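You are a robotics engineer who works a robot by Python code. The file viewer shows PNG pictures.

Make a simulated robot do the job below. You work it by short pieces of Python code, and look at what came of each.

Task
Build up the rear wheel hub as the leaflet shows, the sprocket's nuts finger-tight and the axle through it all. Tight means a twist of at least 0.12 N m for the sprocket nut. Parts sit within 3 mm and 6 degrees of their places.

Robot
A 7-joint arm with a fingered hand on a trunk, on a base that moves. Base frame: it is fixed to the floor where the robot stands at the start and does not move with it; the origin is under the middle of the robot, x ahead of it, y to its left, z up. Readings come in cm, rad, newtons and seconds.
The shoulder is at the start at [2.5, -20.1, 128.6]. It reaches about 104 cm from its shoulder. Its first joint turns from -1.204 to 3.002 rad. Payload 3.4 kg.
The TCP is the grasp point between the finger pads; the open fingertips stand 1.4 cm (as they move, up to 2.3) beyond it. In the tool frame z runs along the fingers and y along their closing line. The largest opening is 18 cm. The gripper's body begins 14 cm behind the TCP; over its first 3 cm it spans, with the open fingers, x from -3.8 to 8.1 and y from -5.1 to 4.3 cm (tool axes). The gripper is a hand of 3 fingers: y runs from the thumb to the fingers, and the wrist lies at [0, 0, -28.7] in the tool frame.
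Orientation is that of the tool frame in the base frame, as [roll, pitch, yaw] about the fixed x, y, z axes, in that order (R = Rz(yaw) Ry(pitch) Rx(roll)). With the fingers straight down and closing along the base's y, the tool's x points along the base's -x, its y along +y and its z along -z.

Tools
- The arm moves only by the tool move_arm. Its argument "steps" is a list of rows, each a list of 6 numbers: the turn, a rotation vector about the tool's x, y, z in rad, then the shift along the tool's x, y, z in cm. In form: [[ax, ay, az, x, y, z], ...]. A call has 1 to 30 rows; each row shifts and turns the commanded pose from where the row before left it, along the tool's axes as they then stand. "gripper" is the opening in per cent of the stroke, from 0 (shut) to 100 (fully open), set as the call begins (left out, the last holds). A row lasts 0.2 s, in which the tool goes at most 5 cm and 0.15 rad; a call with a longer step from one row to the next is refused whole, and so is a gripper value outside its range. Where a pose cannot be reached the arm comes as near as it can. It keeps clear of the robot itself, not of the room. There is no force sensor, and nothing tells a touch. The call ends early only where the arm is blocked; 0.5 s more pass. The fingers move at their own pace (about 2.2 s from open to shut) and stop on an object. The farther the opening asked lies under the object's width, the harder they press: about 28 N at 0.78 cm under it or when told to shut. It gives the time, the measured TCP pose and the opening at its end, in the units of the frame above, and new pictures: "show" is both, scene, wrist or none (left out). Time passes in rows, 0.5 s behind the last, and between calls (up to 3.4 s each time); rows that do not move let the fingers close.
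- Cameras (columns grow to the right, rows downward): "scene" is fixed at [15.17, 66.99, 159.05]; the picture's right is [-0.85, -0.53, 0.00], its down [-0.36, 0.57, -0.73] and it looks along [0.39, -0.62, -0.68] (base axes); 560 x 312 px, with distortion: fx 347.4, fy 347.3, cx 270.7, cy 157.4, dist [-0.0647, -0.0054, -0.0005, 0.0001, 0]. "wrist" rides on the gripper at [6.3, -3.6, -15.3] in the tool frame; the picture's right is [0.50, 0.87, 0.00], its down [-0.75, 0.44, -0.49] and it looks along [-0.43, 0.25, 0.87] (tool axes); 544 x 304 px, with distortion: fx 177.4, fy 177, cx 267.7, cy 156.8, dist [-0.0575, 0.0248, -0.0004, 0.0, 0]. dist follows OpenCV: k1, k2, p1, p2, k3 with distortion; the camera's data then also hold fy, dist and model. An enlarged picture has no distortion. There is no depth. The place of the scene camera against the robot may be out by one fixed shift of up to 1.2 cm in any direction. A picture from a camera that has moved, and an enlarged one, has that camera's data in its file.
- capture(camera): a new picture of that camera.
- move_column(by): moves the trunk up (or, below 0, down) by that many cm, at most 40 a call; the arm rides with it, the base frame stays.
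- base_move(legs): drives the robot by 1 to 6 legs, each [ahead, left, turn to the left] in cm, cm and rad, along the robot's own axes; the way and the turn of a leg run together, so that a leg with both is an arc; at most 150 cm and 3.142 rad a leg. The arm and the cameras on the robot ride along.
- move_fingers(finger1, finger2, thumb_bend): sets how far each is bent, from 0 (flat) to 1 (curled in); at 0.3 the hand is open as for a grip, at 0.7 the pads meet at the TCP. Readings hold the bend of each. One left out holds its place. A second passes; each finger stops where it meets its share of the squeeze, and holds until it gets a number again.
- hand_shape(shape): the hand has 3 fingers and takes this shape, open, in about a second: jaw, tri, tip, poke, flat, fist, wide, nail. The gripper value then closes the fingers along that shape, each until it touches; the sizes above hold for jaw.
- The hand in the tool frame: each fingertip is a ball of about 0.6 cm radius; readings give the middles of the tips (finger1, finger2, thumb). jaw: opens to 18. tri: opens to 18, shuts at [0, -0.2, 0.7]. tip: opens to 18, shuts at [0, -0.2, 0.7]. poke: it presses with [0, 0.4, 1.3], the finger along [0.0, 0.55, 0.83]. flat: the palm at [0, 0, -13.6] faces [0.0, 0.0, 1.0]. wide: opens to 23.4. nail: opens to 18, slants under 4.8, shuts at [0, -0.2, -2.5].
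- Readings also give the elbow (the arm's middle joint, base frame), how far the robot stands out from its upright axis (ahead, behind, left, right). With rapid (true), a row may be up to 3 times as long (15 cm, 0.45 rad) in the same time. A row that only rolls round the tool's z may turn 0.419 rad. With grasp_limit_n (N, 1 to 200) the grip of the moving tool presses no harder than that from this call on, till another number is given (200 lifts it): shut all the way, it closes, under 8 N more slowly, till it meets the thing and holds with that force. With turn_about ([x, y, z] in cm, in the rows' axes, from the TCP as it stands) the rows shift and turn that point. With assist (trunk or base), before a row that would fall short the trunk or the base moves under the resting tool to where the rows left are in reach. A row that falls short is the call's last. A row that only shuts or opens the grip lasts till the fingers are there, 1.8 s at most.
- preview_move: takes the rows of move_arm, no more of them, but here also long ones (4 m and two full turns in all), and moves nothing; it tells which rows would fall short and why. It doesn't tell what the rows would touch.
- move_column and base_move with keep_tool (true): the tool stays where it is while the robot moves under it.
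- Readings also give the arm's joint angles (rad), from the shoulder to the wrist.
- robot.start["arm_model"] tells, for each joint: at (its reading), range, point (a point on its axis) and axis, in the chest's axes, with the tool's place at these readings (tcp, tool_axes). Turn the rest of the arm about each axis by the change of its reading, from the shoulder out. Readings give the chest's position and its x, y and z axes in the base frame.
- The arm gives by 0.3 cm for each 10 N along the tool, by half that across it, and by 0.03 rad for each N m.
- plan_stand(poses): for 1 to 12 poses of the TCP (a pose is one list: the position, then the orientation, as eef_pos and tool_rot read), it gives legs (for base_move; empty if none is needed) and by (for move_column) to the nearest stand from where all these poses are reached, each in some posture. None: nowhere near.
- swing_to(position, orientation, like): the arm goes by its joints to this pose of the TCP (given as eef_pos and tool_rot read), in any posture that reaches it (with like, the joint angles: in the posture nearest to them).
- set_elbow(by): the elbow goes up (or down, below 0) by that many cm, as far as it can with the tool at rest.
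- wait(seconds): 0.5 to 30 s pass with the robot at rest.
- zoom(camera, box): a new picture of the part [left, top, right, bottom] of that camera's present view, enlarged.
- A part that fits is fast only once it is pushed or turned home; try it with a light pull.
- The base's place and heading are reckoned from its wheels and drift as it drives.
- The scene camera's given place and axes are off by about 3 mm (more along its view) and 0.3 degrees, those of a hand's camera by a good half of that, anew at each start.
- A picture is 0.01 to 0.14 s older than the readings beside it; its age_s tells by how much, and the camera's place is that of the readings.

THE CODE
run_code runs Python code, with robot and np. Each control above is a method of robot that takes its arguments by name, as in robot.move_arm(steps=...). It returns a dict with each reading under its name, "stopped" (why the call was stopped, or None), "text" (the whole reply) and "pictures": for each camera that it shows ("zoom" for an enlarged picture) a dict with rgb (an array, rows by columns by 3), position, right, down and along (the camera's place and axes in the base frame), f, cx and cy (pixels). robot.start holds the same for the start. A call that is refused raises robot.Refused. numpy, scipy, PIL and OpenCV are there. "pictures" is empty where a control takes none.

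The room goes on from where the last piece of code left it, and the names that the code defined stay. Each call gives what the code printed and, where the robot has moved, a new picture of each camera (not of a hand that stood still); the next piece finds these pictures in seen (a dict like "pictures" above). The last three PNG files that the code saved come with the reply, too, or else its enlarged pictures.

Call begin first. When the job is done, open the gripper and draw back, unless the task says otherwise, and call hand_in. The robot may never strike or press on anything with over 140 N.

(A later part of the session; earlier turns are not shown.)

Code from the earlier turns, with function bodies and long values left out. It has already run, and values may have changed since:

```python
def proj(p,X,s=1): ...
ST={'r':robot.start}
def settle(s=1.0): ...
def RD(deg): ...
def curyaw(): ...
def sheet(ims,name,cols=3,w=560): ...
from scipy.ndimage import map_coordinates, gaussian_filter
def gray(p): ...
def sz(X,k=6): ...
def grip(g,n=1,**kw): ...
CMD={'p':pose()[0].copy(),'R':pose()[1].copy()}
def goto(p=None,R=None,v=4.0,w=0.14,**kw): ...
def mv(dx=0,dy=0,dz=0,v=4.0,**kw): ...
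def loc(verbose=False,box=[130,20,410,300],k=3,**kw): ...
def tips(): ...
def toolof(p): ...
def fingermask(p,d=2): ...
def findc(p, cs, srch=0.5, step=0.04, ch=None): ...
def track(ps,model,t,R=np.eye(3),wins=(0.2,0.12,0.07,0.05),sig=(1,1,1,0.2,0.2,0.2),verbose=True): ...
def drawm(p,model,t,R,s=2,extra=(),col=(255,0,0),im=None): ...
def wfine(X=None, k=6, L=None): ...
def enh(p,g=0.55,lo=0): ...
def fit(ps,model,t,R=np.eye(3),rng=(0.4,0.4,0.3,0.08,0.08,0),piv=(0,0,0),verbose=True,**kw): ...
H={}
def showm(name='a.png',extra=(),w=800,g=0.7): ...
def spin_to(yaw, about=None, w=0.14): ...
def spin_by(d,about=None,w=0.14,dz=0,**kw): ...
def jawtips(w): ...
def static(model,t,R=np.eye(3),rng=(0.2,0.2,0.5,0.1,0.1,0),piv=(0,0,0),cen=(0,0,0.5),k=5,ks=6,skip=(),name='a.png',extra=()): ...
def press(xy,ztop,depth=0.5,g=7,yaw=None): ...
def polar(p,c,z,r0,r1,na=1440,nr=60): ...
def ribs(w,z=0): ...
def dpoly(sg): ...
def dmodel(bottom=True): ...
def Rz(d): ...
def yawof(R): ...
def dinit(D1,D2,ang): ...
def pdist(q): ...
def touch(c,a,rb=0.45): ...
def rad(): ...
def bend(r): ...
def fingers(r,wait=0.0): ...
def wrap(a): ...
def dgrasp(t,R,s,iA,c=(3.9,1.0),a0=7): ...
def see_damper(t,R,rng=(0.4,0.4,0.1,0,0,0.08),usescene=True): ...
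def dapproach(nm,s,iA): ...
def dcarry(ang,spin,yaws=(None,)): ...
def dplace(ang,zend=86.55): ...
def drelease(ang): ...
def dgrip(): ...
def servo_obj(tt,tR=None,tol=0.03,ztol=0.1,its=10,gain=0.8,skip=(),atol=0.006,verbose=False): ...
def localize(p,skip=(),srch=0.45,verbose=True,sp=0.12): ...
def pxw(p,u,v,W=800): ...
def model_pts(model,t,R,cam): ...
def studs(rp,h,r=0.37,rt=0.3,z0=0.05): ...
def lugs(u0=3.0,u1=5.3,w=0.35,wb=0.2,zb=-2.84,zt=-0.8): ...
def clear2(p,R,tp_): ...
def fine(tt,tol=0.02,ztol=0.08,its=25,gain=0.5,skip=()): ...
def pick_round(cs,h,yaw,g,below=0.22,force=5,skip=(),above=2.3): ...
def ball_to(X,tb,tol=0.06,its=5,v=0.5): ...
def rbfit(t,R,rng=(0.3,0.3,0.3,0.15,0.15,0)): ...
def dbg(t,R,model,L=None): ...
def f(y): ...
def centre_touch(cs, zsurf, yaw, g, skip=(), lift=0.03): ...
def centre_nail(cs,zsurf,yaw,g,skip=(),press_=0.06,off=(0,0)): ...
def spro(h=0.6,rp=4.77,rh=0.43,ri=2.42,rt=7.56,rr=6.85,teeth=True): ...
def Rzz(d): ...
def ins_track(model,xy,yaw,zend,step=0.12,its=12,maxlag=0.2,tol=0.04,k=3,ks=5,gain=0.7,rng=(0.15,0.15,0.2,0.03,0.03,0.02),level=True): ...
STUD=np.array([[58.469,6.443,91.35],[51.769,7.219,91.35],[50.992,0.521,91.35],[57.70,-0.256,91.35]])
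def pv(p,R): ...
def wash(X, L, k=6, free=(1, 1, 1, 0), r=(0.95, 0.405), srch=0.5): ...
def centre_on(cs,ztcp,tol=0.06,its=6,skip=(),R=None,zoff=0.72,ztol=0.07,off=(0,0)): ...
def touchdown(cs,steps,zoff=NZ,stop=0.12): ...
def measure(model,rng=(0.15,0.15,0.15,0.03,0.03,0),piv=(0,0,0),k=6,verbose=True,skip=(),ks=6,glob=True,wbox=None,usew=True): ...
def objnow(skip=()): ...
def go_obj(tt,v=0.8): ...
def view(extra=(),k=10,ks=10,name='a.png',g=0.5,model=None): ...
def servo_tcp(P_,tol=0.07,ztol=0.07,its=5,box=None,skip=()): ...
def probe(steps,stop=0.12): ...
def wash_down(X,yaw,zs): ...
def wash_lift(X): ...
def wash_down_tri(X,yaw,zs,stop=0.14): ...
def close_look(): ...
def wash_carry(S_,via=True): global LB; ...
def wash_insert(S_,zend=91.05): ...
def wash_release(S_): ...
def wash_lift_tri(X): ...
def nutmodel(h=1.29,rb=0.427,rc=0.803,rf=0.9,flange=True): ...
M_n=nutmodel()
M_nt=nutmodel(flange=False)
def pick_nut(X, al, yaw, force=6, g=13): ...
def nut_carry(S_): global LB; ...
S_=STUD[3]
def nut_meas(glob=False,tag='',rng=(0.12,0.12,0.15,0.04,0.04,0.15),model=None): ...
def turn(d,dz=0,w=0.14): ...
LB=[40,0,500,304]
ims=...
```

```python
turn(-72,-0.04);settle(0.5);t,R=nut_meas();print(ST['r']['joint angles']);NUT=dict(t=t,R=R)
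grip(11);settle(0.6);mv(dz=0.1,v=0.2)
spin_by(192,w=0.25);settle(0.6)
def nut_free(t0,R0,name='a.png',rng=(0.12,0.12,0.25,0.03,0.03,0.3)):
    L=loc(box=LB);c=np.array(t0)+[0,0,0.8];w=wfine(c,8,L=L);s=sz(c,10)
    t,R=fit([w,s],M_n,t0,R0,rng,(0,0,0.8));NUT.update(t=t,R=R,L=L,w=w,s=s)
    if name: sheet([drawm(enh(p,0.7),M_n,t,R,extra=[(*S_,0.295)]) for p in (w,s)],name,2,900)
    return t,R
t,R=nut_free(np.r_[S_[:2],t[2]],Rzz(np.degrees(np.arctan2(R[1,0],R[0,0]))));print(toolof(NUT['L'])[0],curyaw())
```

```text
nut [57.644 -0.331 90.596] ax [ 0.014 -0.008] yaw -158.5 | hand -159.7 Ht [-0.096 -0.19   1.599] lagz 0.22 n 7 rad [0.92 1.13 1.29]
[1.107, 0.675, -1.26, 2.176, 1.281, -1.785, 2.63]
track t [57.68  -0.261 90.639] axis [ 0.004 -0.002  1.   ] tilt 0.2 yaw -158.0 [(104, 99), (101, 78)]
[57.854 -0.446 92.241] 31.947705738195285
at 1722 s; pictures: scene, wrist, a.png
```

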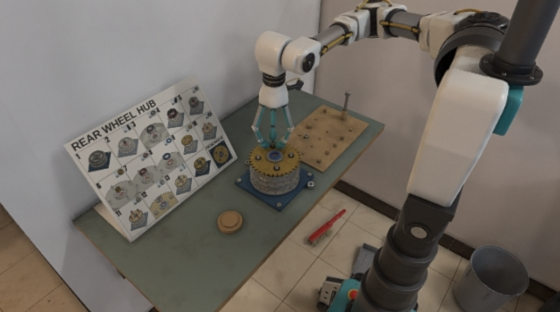

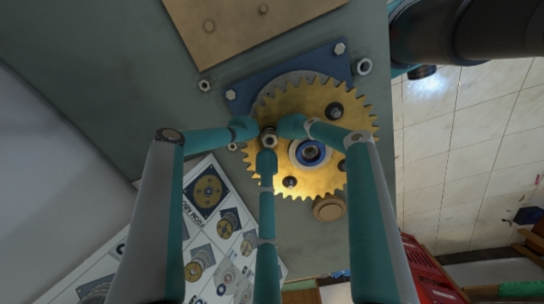

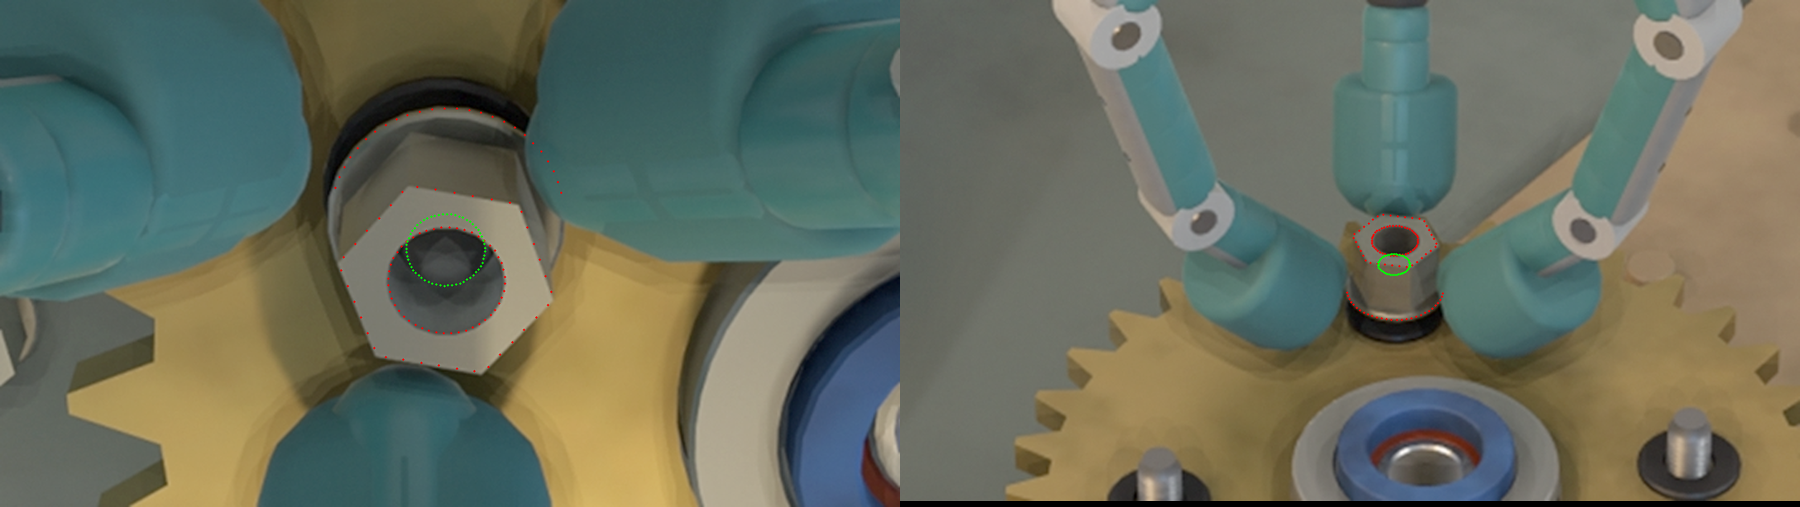

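```python
def yawof(R): return np.degrees(np.arctan2(R[1,0],R[0,0]))
def hyaw(TR): return np.degrees(np.arctan2(-TR[1,0],-TR[0,0]))
def wrap(a,m=360): return (a+m/2)%m-m/2
PSI=dict(v=32.0)
def spinP(to,about=None,w=0.25,dz=0):
    d=to-PSI['v'];PSI['v']=to
    if abs(d)>1e-6: return spin_by(d,about,w=w,dz=dz)
def nut_wrist(t0,a0,arng=0.15,prng=0.3):
    # nut pose from the wrist picture alone, height given
    L=loc(box=LB);w=wfine(np.array(t0)+[0,0,0.9],8,L=L)
    t,R=fit([w],M_nt,t0,Rzz(a0),(prng,prng,0,0,0,arng),(0,0,0.8),verbose=False);tp,TR=toolof(L)
    return t,a0+wrap(yawof(R)-a0),tp,TR,w,L
def nut_centre(zb,a,tol=0.05,its=6,hz=1.54):
    for i in range(its):
        settle(0.5);t,a2,tp,TR,w,L=nut_wrist(np.r_[S_[:2],zb],a);e=t+[0,0,hz]-tp
        if (np.hypot(*e[:2])<tol and abs(e[2])<0.08) or i==its-1: break
        mv(*(0.8*e),v=0.4)
    print('  centre',i,e,'nut',t,'a %.1f'%a2,'n',L['nloc']);return t,a2
def stroke(force=6,top=158,end=-175,chunk=50,slip=7,pitch=0.125,hz=1.54):
    zb=NUT['t'][2];a=yawof(NUT['R']);p0=top-(top-a)%60
    nut_centre(zb,a,0.06,4,hz);spinP(p0);t,a=nut_centre(zb,p0,hz=hz)
    grip(0,grasp_limit_n=force);settle(0.8)
    t,a,tp,TR,w,L=nut_wrist(np.r_[S_[:2],zb],a);off=wrap(a-hyaw(TR));print('  gripped',rad(),'off %.1f'%off,'e',t-tp);ims=[drawm(enh(w,0.7),M_nt,t,Rzz(a))];a00=a;seated=False
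    while PSI['v']>end+1:
        d=max(-chunk,end-PSI['v']);spinP(PSI['v']+d,w=0.2,dz=pitch*d/360);settle(0.5)
        t,a,tp,TR,w,L=nut_wrist(np.r_[S_[:2],zb+pitch*(a+d-a00)/360],PSI['v']+off+20,arng=0.48);lagd=wrap(a-hyaw(TR)-off)
        print('  psi %.0f nut a %.1f slip %.1f'%(PSI['v'],a,lagd),'e',t-tp,'n',L['nloc'],rad());ims.append(drawm(enh(w,0.7),M_nt,t,Rzz(a)))
        if lagd>slip: seated=True;break
    grip(12);settle(0.7);spinP(32);settle(0.6)
    t,R=nut_free(np.r_[S_[:2],zb+pitch*(a-a00)/360],Rzz(a),name=None,rng=(0.12,0.12,0.15,0.02,0.02,0.2));print('  turned %.0f, dz %.3f, seated'%(a00-a,t[2]-zb),seated)
    sheet(ims,'b.png',4,450);sheet([drawm(enh(p,0.7),M_n,t,R,extra=[(*S_,0.295)]) for p in (NUT['w'],NUT['s'])],'a.png',2,900)
    return seated
grip(12);goto(R=RD(32),w=0.02);stroke()
```

```text
centre 3 [ 0.005  0.012 -0.052] nut [57.7   -0.262 90.639] a -158.4 n 29
  centre 0 [-0.001 -0.04  -0.054] nut [57.675 -0.292 90.639] a 141.5 n 12
  gripped [1.18 1.17 1.2 ] off -0.9 e [-0.002 -0.007 -1.59 ]
  psi 92 nut a 95.0 slip 3.7 e [-0.025  0.016 -1.628] n 36 [1.13 1.17 1.13]
  psi 42 nut a 44.8 slip 3.7 e [ 0.07  -0.017 -1.624] n 35 [1.19 1.11 1.17]
  psi -8 nut a -4.6 slip 4.1 e [ 0.    -0.036 -1.632] n 28 [1.17 1.22 1.17]
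  psi -58 nut a -55.8 slip 2.9 e [ 0.003 -0.089 -1.587] n 27 [1.04 1.22 1.19]
  psi -108 nut a -102.2 slip 6.6 e [-0.012 -0.025 -1.653] n 17 [1.12 1.28 1.14]
  psi -158 nut a -153.0 slip 5.6 e [-0.042 -0.022 -1.644] n 6 [1.12 1.28 1.13]
  psi -175 nut a -158.2 slip 17.5 e [ 0.018 -0.016 -1.682] n 7 [1.12 1.28 1.13]
track t [57.684 -0.251 90.529] axis [0.013 0.002 1.   ] tilt 0.7 yaw -169.5 [(107, 105), (100, 51)]
  turned 299, dz -0.110, seated True
at 1751 s; pictures: scene, wrist, b.png, a.png
```

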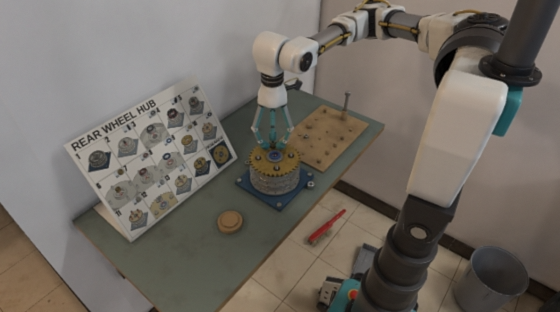

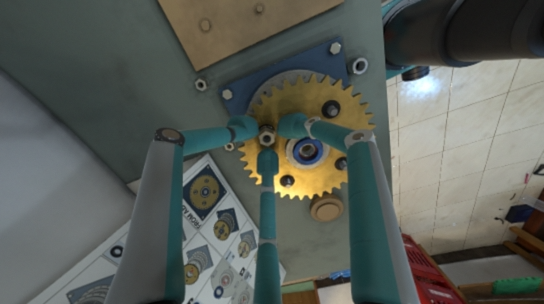

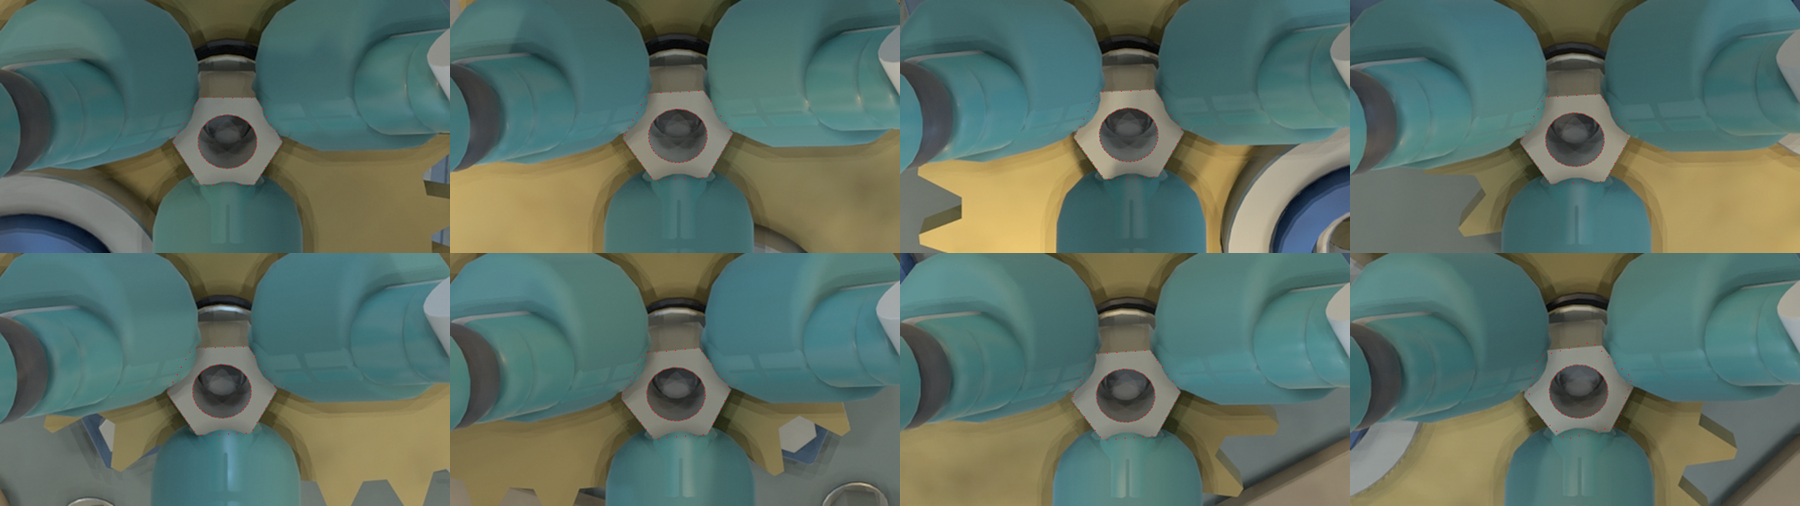

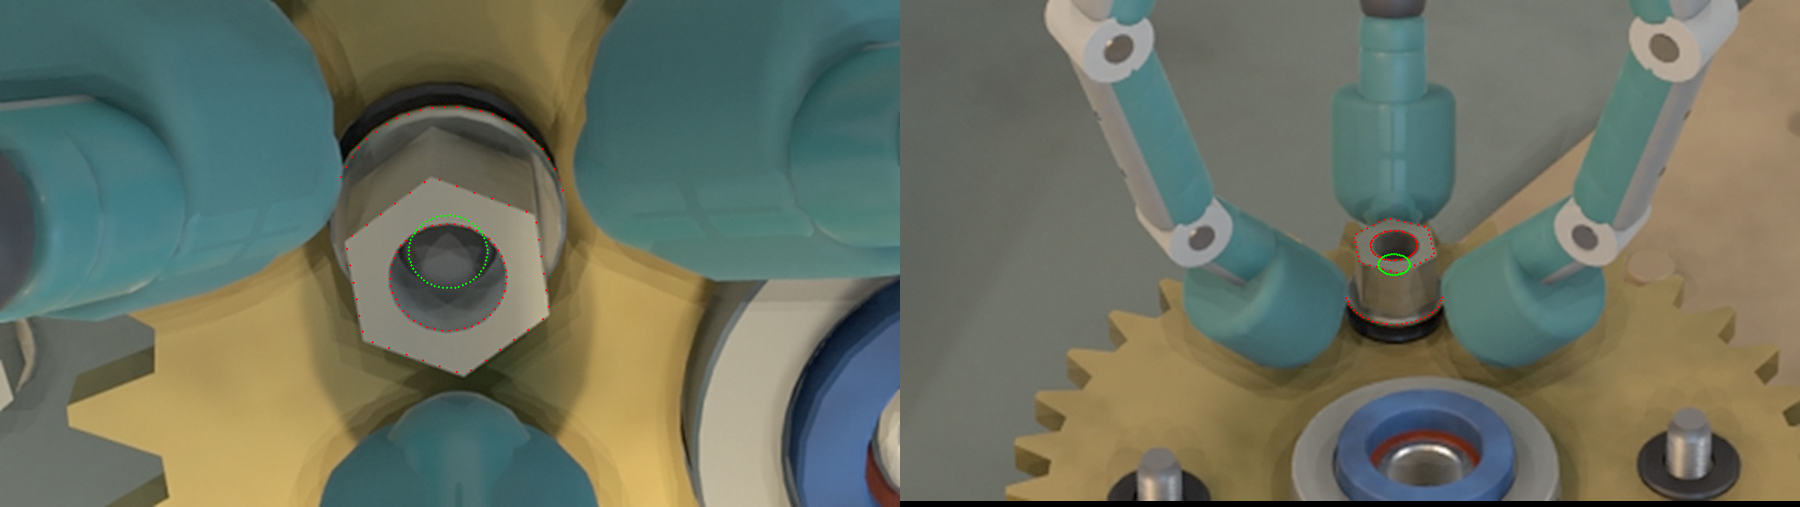

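```python
def hexscan(w,t,a0,rng=30,h=1.29,rc=0.803):
    g=gray(w).mean(2)
    if '_m' not in w: w['_m']=fingermask(w,3)
    gy,gx=np.gradient(gaussian_filter(g,0.8));gx=gx*~w['_m'];gy=gy*~w['_m']
    A=np.arange(a0-rng,a0+rng+0.01,0.5);sc=[];s_=np.linspace(0.04,0.96,24)[:,None]
    for a in A:
        V=np.array([[t[0]+rc*np.cos(b),t[1]+rc*np.sin(b),t[2]+h] for b in np.radians(a+60*np.arange(7))]);uv=proj(w,V);tot=0
        for i in range(6):
            P=uv[i]+(uv[i+1]-uv[i])*s_;d=uv[i+1]-uv[i];n=np.array([d[1],-d[0]])/np.linalg.norm(d)
            tot+=np.sqrt(np.abs(map_coordinates(gx,[P[:,1],P[:,0]],order=1)*n[0]+map_coordinates(gy,[P[:,1],P[:,0]],order=1)*n[1])).sum()
        sc.append(tot)
    return A[int(np.argmax(sc))]
def nut_wrist(t0,a0,arng=0.2,prng=0.3):
    L=loc(box=LB);w=wfine(np.array(t0)+[0,0,0.9],8,L=L)
    d,s=findc(w,[(t0[0],t0[1],t0[2]+1.29,0.427)],prng);t=np.array(t0,float)+[*d,0]
    a=hexscan(w,t,a0,np.degrees(arng));t2,R=track([w],M_nt,t,Rzz(a),wins=(0.04,0.03),sig=(0.05,0.05,1e-5,1e-5,1e-5,0.03),verbose=False);tp,TR=toolof(L)
    return t2,a+wrap(yawof(R)-a),tp,TR,w,L
stroke(force=8,slip=14)
```

```text
centre 1 [-0.018 -0.013 -0.066] nut [57.701 -0.246 90.529] a -169.5 n 28
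  centre 1 [-0.012  0.006 -0.07 ] nut [57.679 -0.271 90.529] a 130.5 n 16
  gripped [1.24 1.17 1.12] off -0.3 e [-0.029  0.008 -1.577]
  psi 81 nut a 83.8 slip 3.4 e [ 0.011  0.003 -1.602] n 34 [1.09 1.15 1.12]
  psi 31 nut a 32.7 slip 2.2 e [-0.019  0.015 -1.565] n 28 [1.15 1.15 1.12]
  psi -19 nut a -18.2 slip 1.3 e [ 0.029 -0.004 -1.629] n 28 [1.15 1.19 1.12]
  psi -69 nut a -65.9 slip 3.9 e [-0.02  -0.006 -1.639] n 23 [1.1  1.09 1.12]
  psi -119 nut a -117.1 slip 2.6 e [-0.033  0.014 -1.625] n 12 [1.1  1.09 1.12]
  psi -169 nut a -167.7 slip 1.7 e [-0.028 -0.013 -1.619] n 8 [1.15 1.09 1.12]
  psi -175 nut a -171.3 slip 3.9 e [-0.024 -0.012 -1.641] n 7 [1.09 1.12 1.12]
track t [57.693 -0.267 90.421] axis [0.007 0.008 1.   ] tilt 0.6 yaw -171.4 [(109, 108), (102, 63)]
  turned 301, dz -0.107, seated False
at 1778 s; pictures: scene, wrist, b.png, a.png
```

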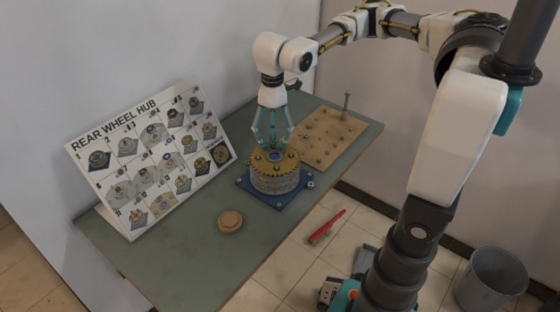

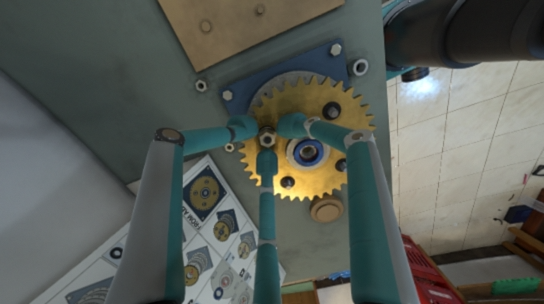

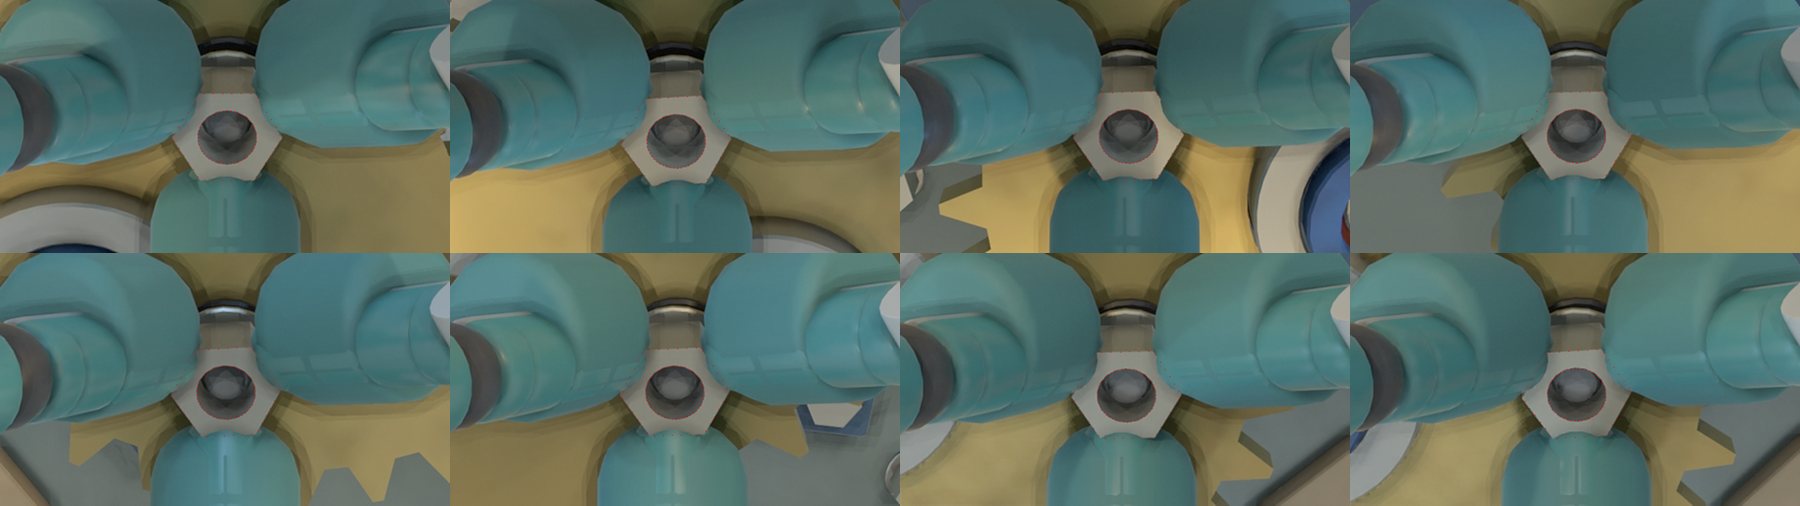

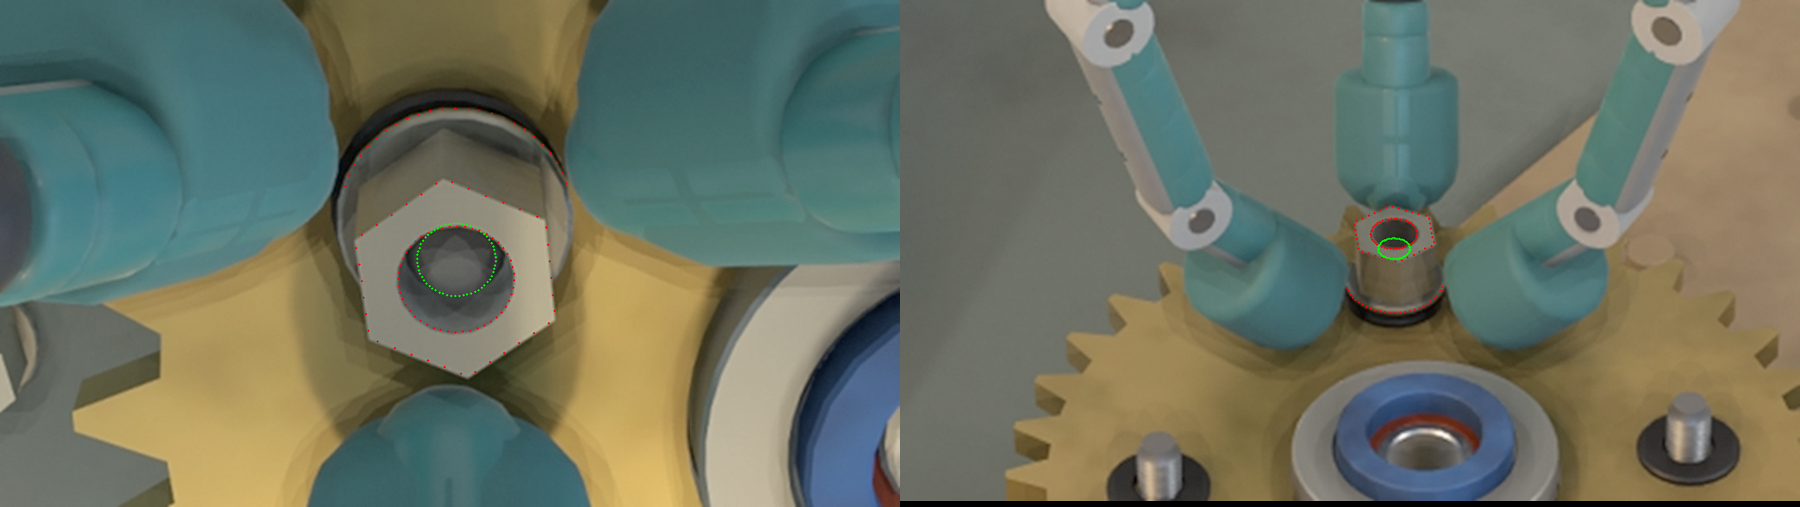

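```python
stroke(force=8,slip=14,chunk=30)
```

```text
centre 1 [ 0.045  0.031 -0.079] nut [57.705 -0.248 90.421] a -171.4 n 27
  centre 1 [-0.009 -0.014 -0.009] nut [57.674 -0.275 90.421] a 128.6 n 16
  gripped [1.12 1.16 1.09] off -0.3 e [-0.033 -0.027 -1.528]
  psi 99 nut a 100.8 slip 2.2 e [-0.064  0.005 -1.526] n 31 [1.12 1.16 1.07]
  psi 69 nut a 72.1 slip 3.4 e [-0.031 -0.022 -1.548] n 19 [1.12 0.98 1.  ]
  psi 39 nut a 40.0 slip 1.3 e [-0.018  0.017 -1.549] n 33 [1.12 1.07 1.  ]
  psi 9 nut a 10.6 slip 2.0 e [-0.026  0.015 -1.581] n 37 [1.03 1.07 1.  ]
  psi -21 nut a -18.7 slip 2.9 e [-0.014 -0.004 -1.555] n 32 [1.03 1.09 1.  ]
  psi -51 nut a -49.7 slip 1.7 e [ 0.001 -0.053 -1.591] n 29 [1.03 1.09 1.14]
  psi -81 nut a -79.1 slip 2.3 e [ 0.023 -0.03  -1.609] n 20 [1.12 1.09 1.14]
  psi -111 nut a -108.5 slip 2.9 e [-0.013 -0.01  -1.619] n 15 [1.14 1.09 1.14]
  psi -141 nut a -138.3 slip 3.1 e [ 0.012 -0.026 -1.608] n 10 [1.08 1.09 1.02]
  psi -171 nut a -170.1 slip 1.4 e [-0.016  0.007 -1.585] n 7 [1.06 1.09 1.02]
  psi -175 nut a -172.6 slip 2.4 e [-0.003  0.031 -1.582] n 7 [1.13 1.09 1.02]
track t [57.69  -0.254 90.322] axis [0.004 0.004 1.   ] tilt 0.3 yaw -172.1 [(108, 107), (101, 76)]
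  turned 301, dz -0.100, seated False
at 1811 s; pictures: scene, wrist, b.png, a.png
```

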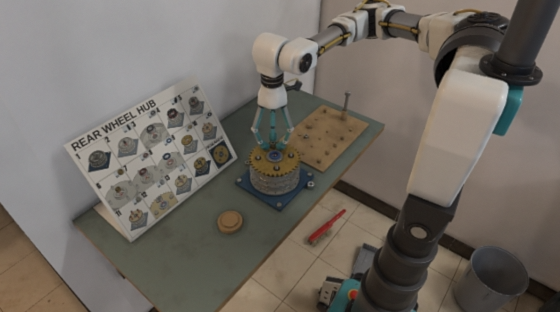

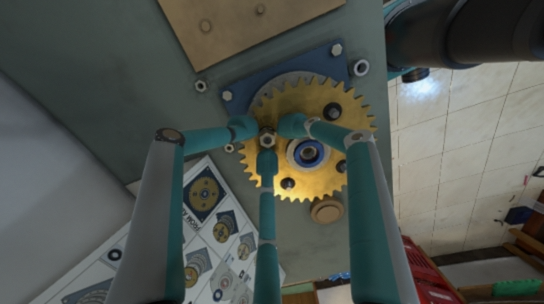

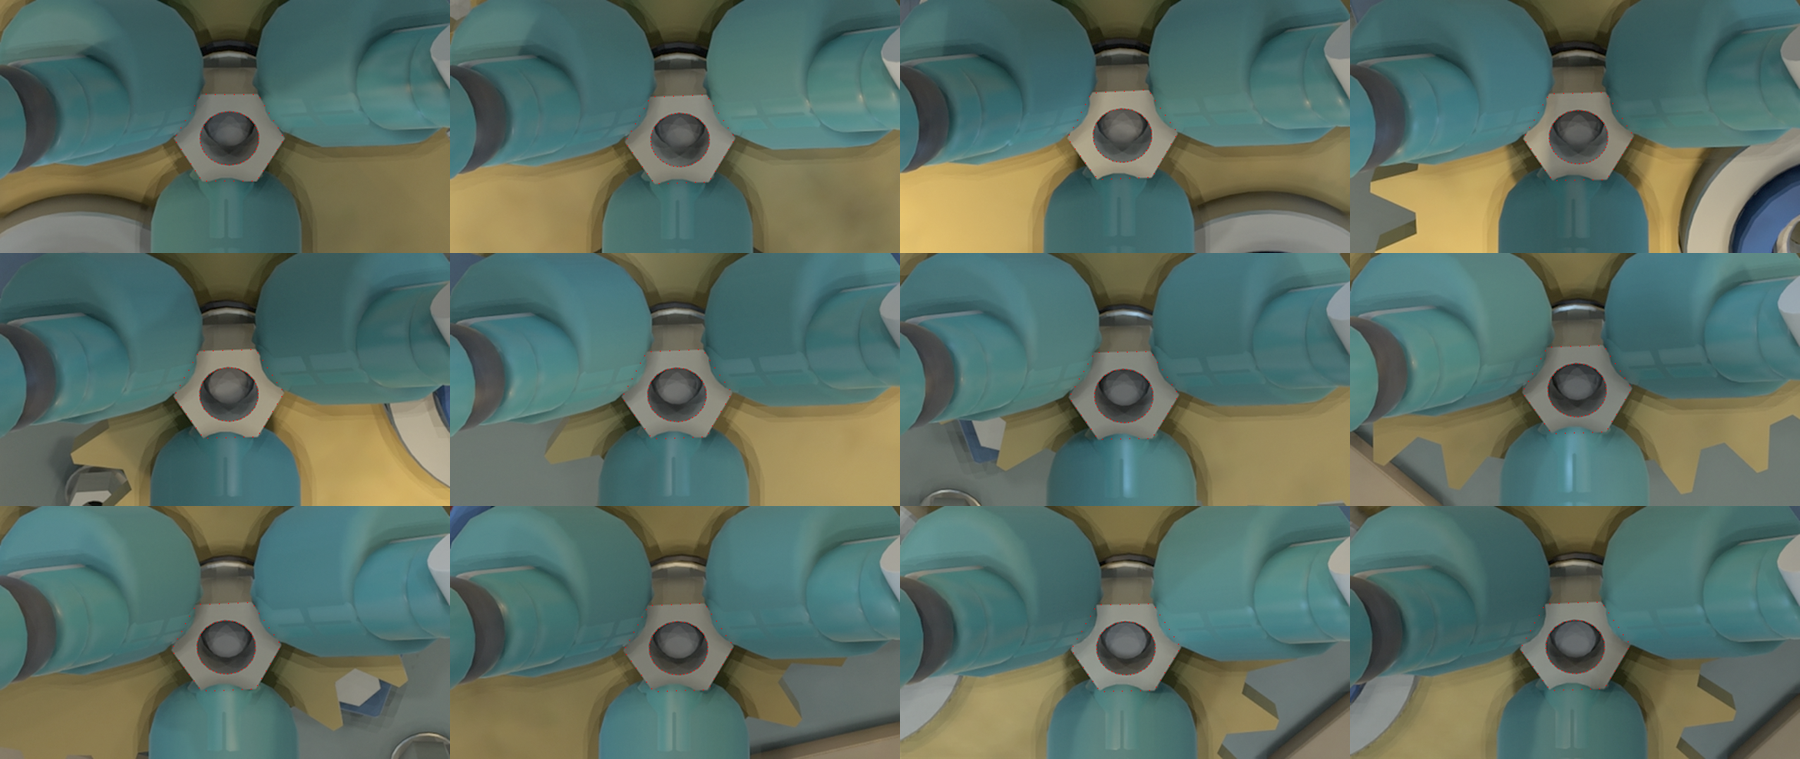

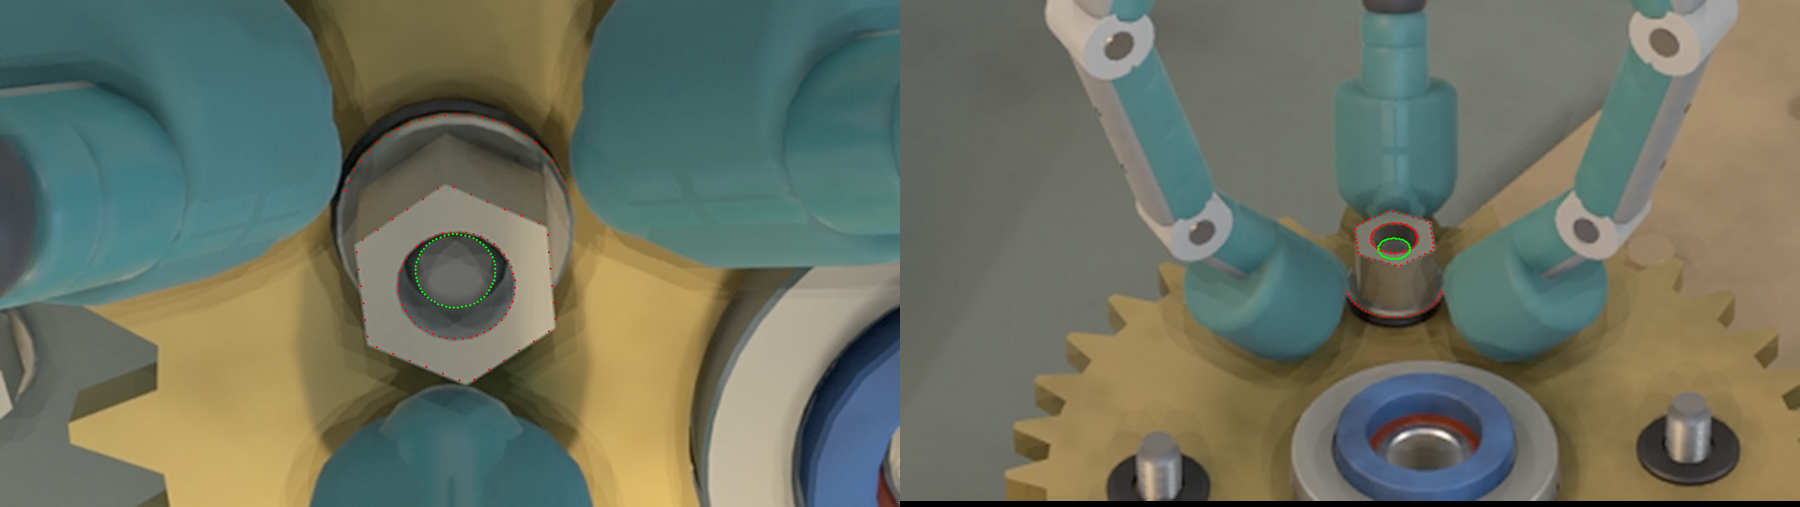

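```python
stroke(force=8,slip=14,chunk=15)
```

```text
centre 0 [ 0.002  0.026 -0.06 ] nut [57.703 -0.246 90.322] a -172.2 n 27
  centre 0 [-0.    -0.003 -0.034] nut [57.687 -0.272 90.322] a 127.5 n 16
  gripped [1.2  1.16 1.15] off -0.2 e [-0.039 -0.009 -1.561]
  psi 113 nut a 117.6 slip 4.8 e [-0.019 -0.016 -1.543] n 16 [1.07 1.11 1.15]
  psi 98 nut a 97.9 slip -0.1 e [-0.033  0.062 -1.561] n 31 [1.1  1.14 1.15]
  psi 83 nut a 85.2 slip 2.3 e [-0.023  0.048 -1.588] n 38 [1.12 1.19 1.15]
  psi 68 nut a 69.8 slip 1.8 e [-0.061  0.079 -1.594] n 18 [1.12 1.19 0.99]
  psi 53 nut a 57.3 slip 4.2 e [-0.047  0.046 -1.601] n 30 [1.08 1.19 0.99]
  psi 38 nut a 40.2 slip 2.2 e [-0.061  0.079 -1.595] n 33 [1.19 1.19 0.99]
  psi 23 nut a 26.4 slip 3.5 e [-0.05   0.09  -1.613] n 32 [1.19 1.19 1.04]
  psi 8 nut a 11.5 slip 3.5 e [ 0.012  0.08  -1.626] n 34 [1.16 1.19 1.04]
  psi -7 nut a -3.9 slip 3.2 e [ 0.014  0.023 -1.627] n 28 [1.16 1.16 1.13]
  psi -22 nut a -19.2 slip 3.0 e [ 0.03   0.013 -1.624] n 33 [1.16 1.16 1.13]
  psi -37 nut a -32.8 slip 4.2 e [ 0.009  0.012 -1.634] n 32 [1.16 1.16 1.13]
  psi -52 nut a -49.4 slip 2.7 e [ 0.015 -0.039 -1.625] n 27 [1.11 1.08 1.03]
  psi -67 nut a -63.2 slip 3.9 e [ 0.004 -0.011 -1.669] n 21 [1.11 1.08 1.03]
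  psi -82 nut a -77.5 slip 4.7 e [-0.021 -0.005 -1.656] n 20 [1.11 1.08 1.03]
  psi -97 nut a -94.1 slip 3.0 e [-0.015 -0.008 -1.672] n 21 [1.11 1.08 1.07]
  psi -112 nut a -107.4 slip 4.6 e [ 0.008  0.008 -1.666] n 14 [1.11 1.08 1.09]
  psi -127 nut a -122.3 slip 4.8 e [ 0.006 -0.023 -1.672] n 16 [1.11 1.24 1.09]
  psi -142 nut a -136.3 slip 5.9 e [ 0.023  0.009 -1.673] n 10 [1.11 1.14 1.09]
  psi -157 nut a -151.5 slip 5.5 e [ 0.009 -0.013 -1.694] n 5 [1.09 1.21 1.12]
  psi -172 nut a -164.3 slip 7.6 e [ 0.001  0.001 -1.679] n 7 [1.11 1.21 1.16]
  psi -175 nut a -166.8 slip 8.3 e [-0.013  0.001 -1.663] n 7 [1.11 1.21 1.16]
track t [57.695 -0.292 90.225] axis [0.002 0.001 1.   ] tilt 0.1 yaw -167.0 [(109, 107), (100, 58)]
  turned 295, dz -0.097, seated False
at 1852 s; pictures: scene, wrist, b.png, a.png
```

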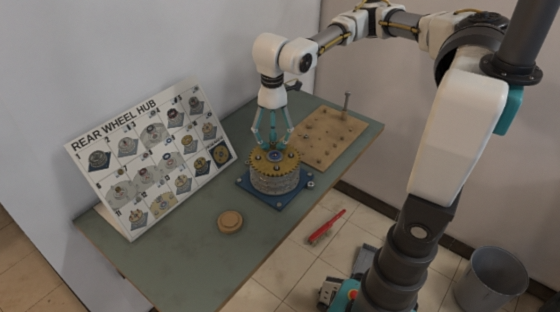

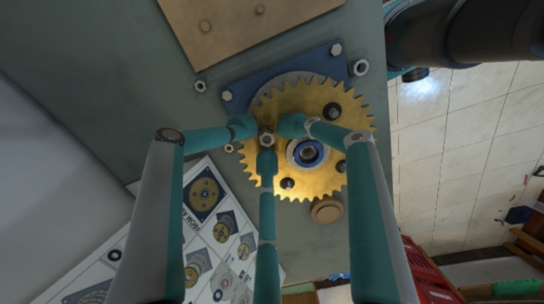

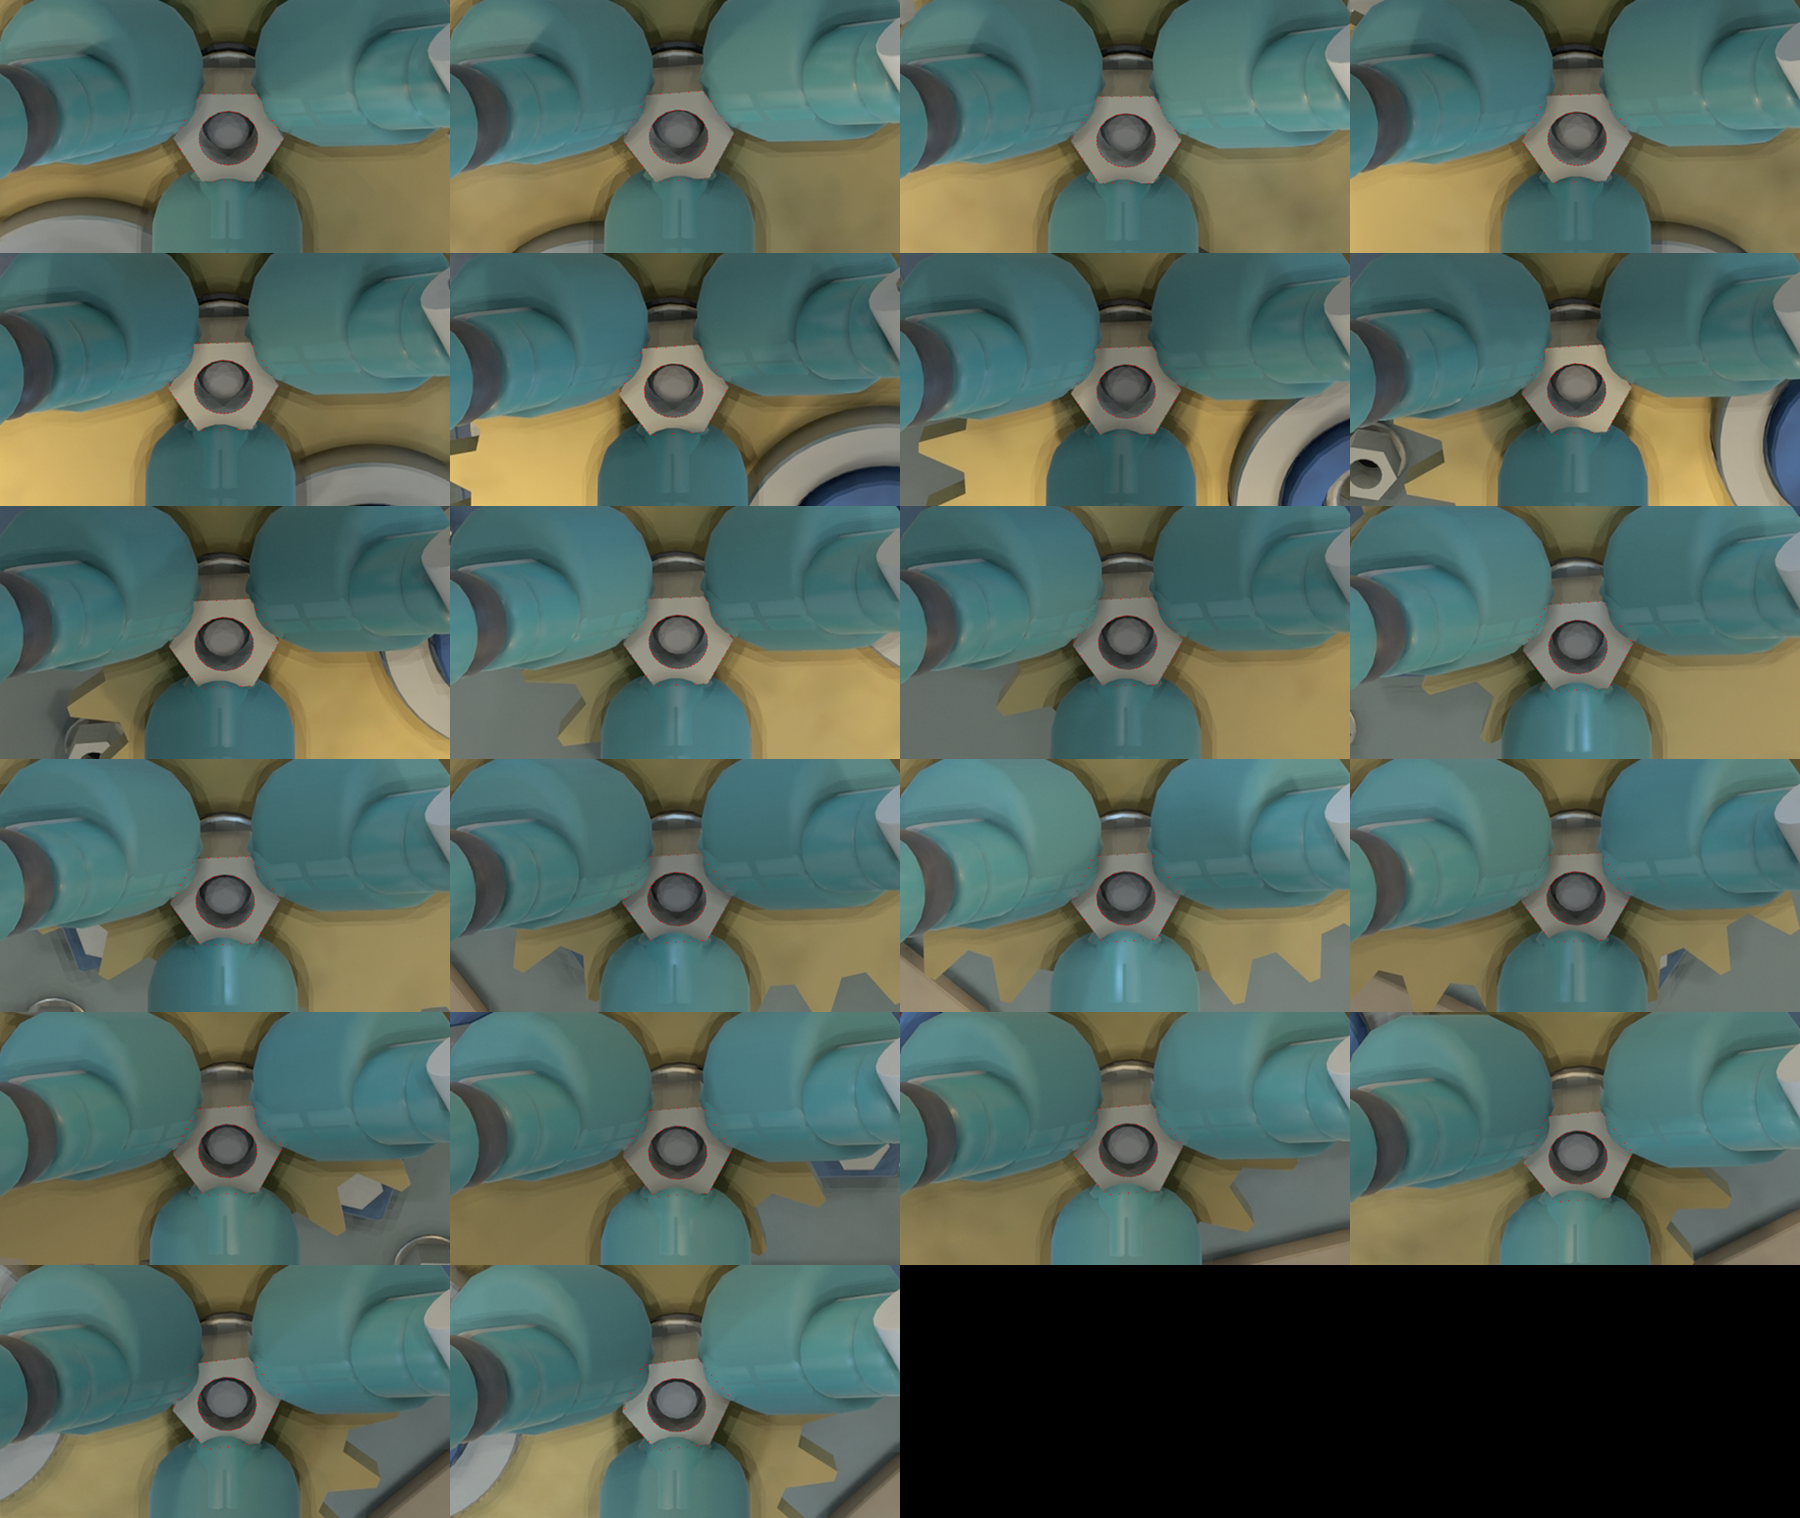

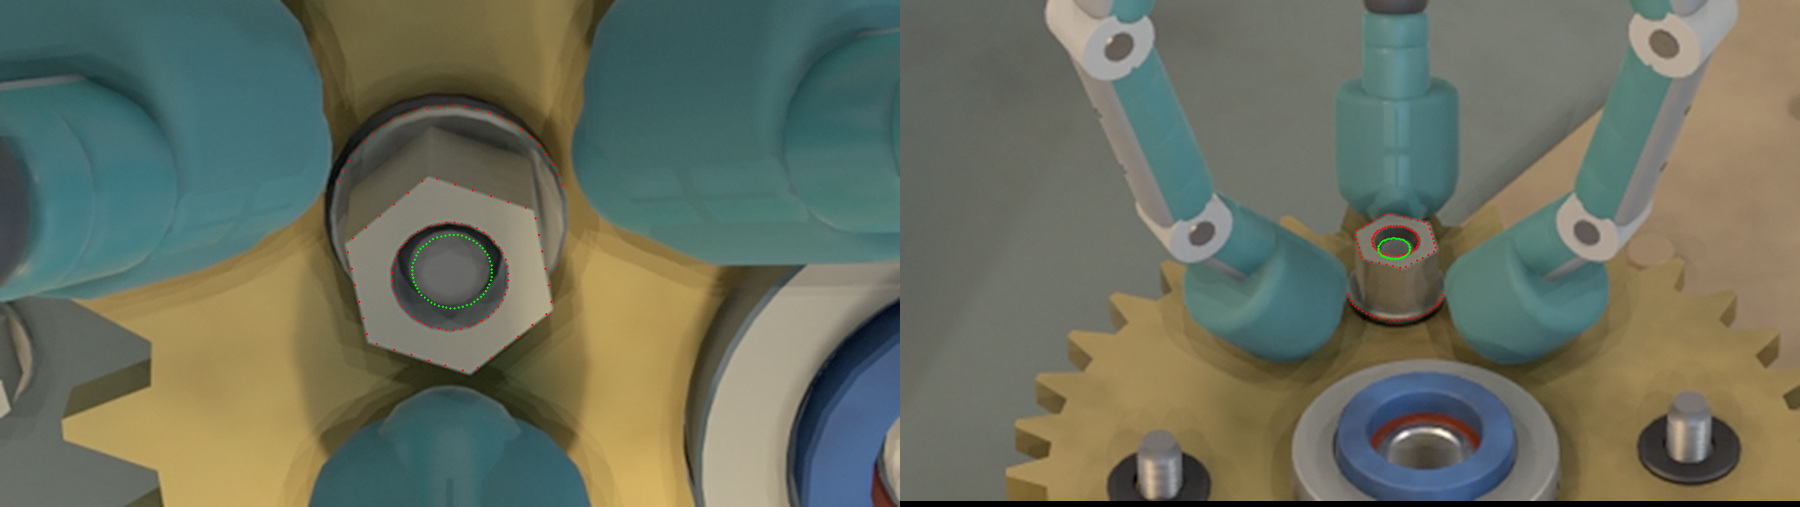

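```python
stroke(force=8,slip=16,chunk=10,top=100,end=-60)
```

```text
centre 1 [-0.016 -0.001 -0.016] nut [57.693 -0.292 90.225] a -167.3 n 27
  centre 0 [-0.007 -0.029 -0.076] nut [57.692 -0.294 90.225] a 73.0 n 19
  gripped [1.19 1.11 1.12] off -0.6 e [-0.029 -0.013 -1.586]
  psi 63 nut a 71.2 slip 8.7 e [-0.052  0.004 -1.565] n 19 [1.06 1.03 0.97]
  psi 53 nut a 62.9 slip 10.3 e [-0.047  0.02  -1.588] n 30 [1.15 1.03 0.97]
  psi 43 nut a 54.0 slip 11.3 e [-0.073  0.026 -1.574] n 35 [1.15 1.03 0.97]
  psi 33 nut a 45.7 slip 13.0 e [-0.037  0.036 -1.578] n 26 [1.15 1.03 0.97]
  psi 23 nut a 38.9 slip 16.0 e [-0.067  0.06  -1.583] n 31 [1.15 1.09 0.97]
track t [57.648 -0.315 90.213] axis [-0.005  0.003  1.   ] tilt 0.3 yaw 39.8 [(107, 107), (101, 66)]
  turned 34, dz -0.012, seated True
at 1867 s; pictures: scene, wrist, b.png, a.png
```

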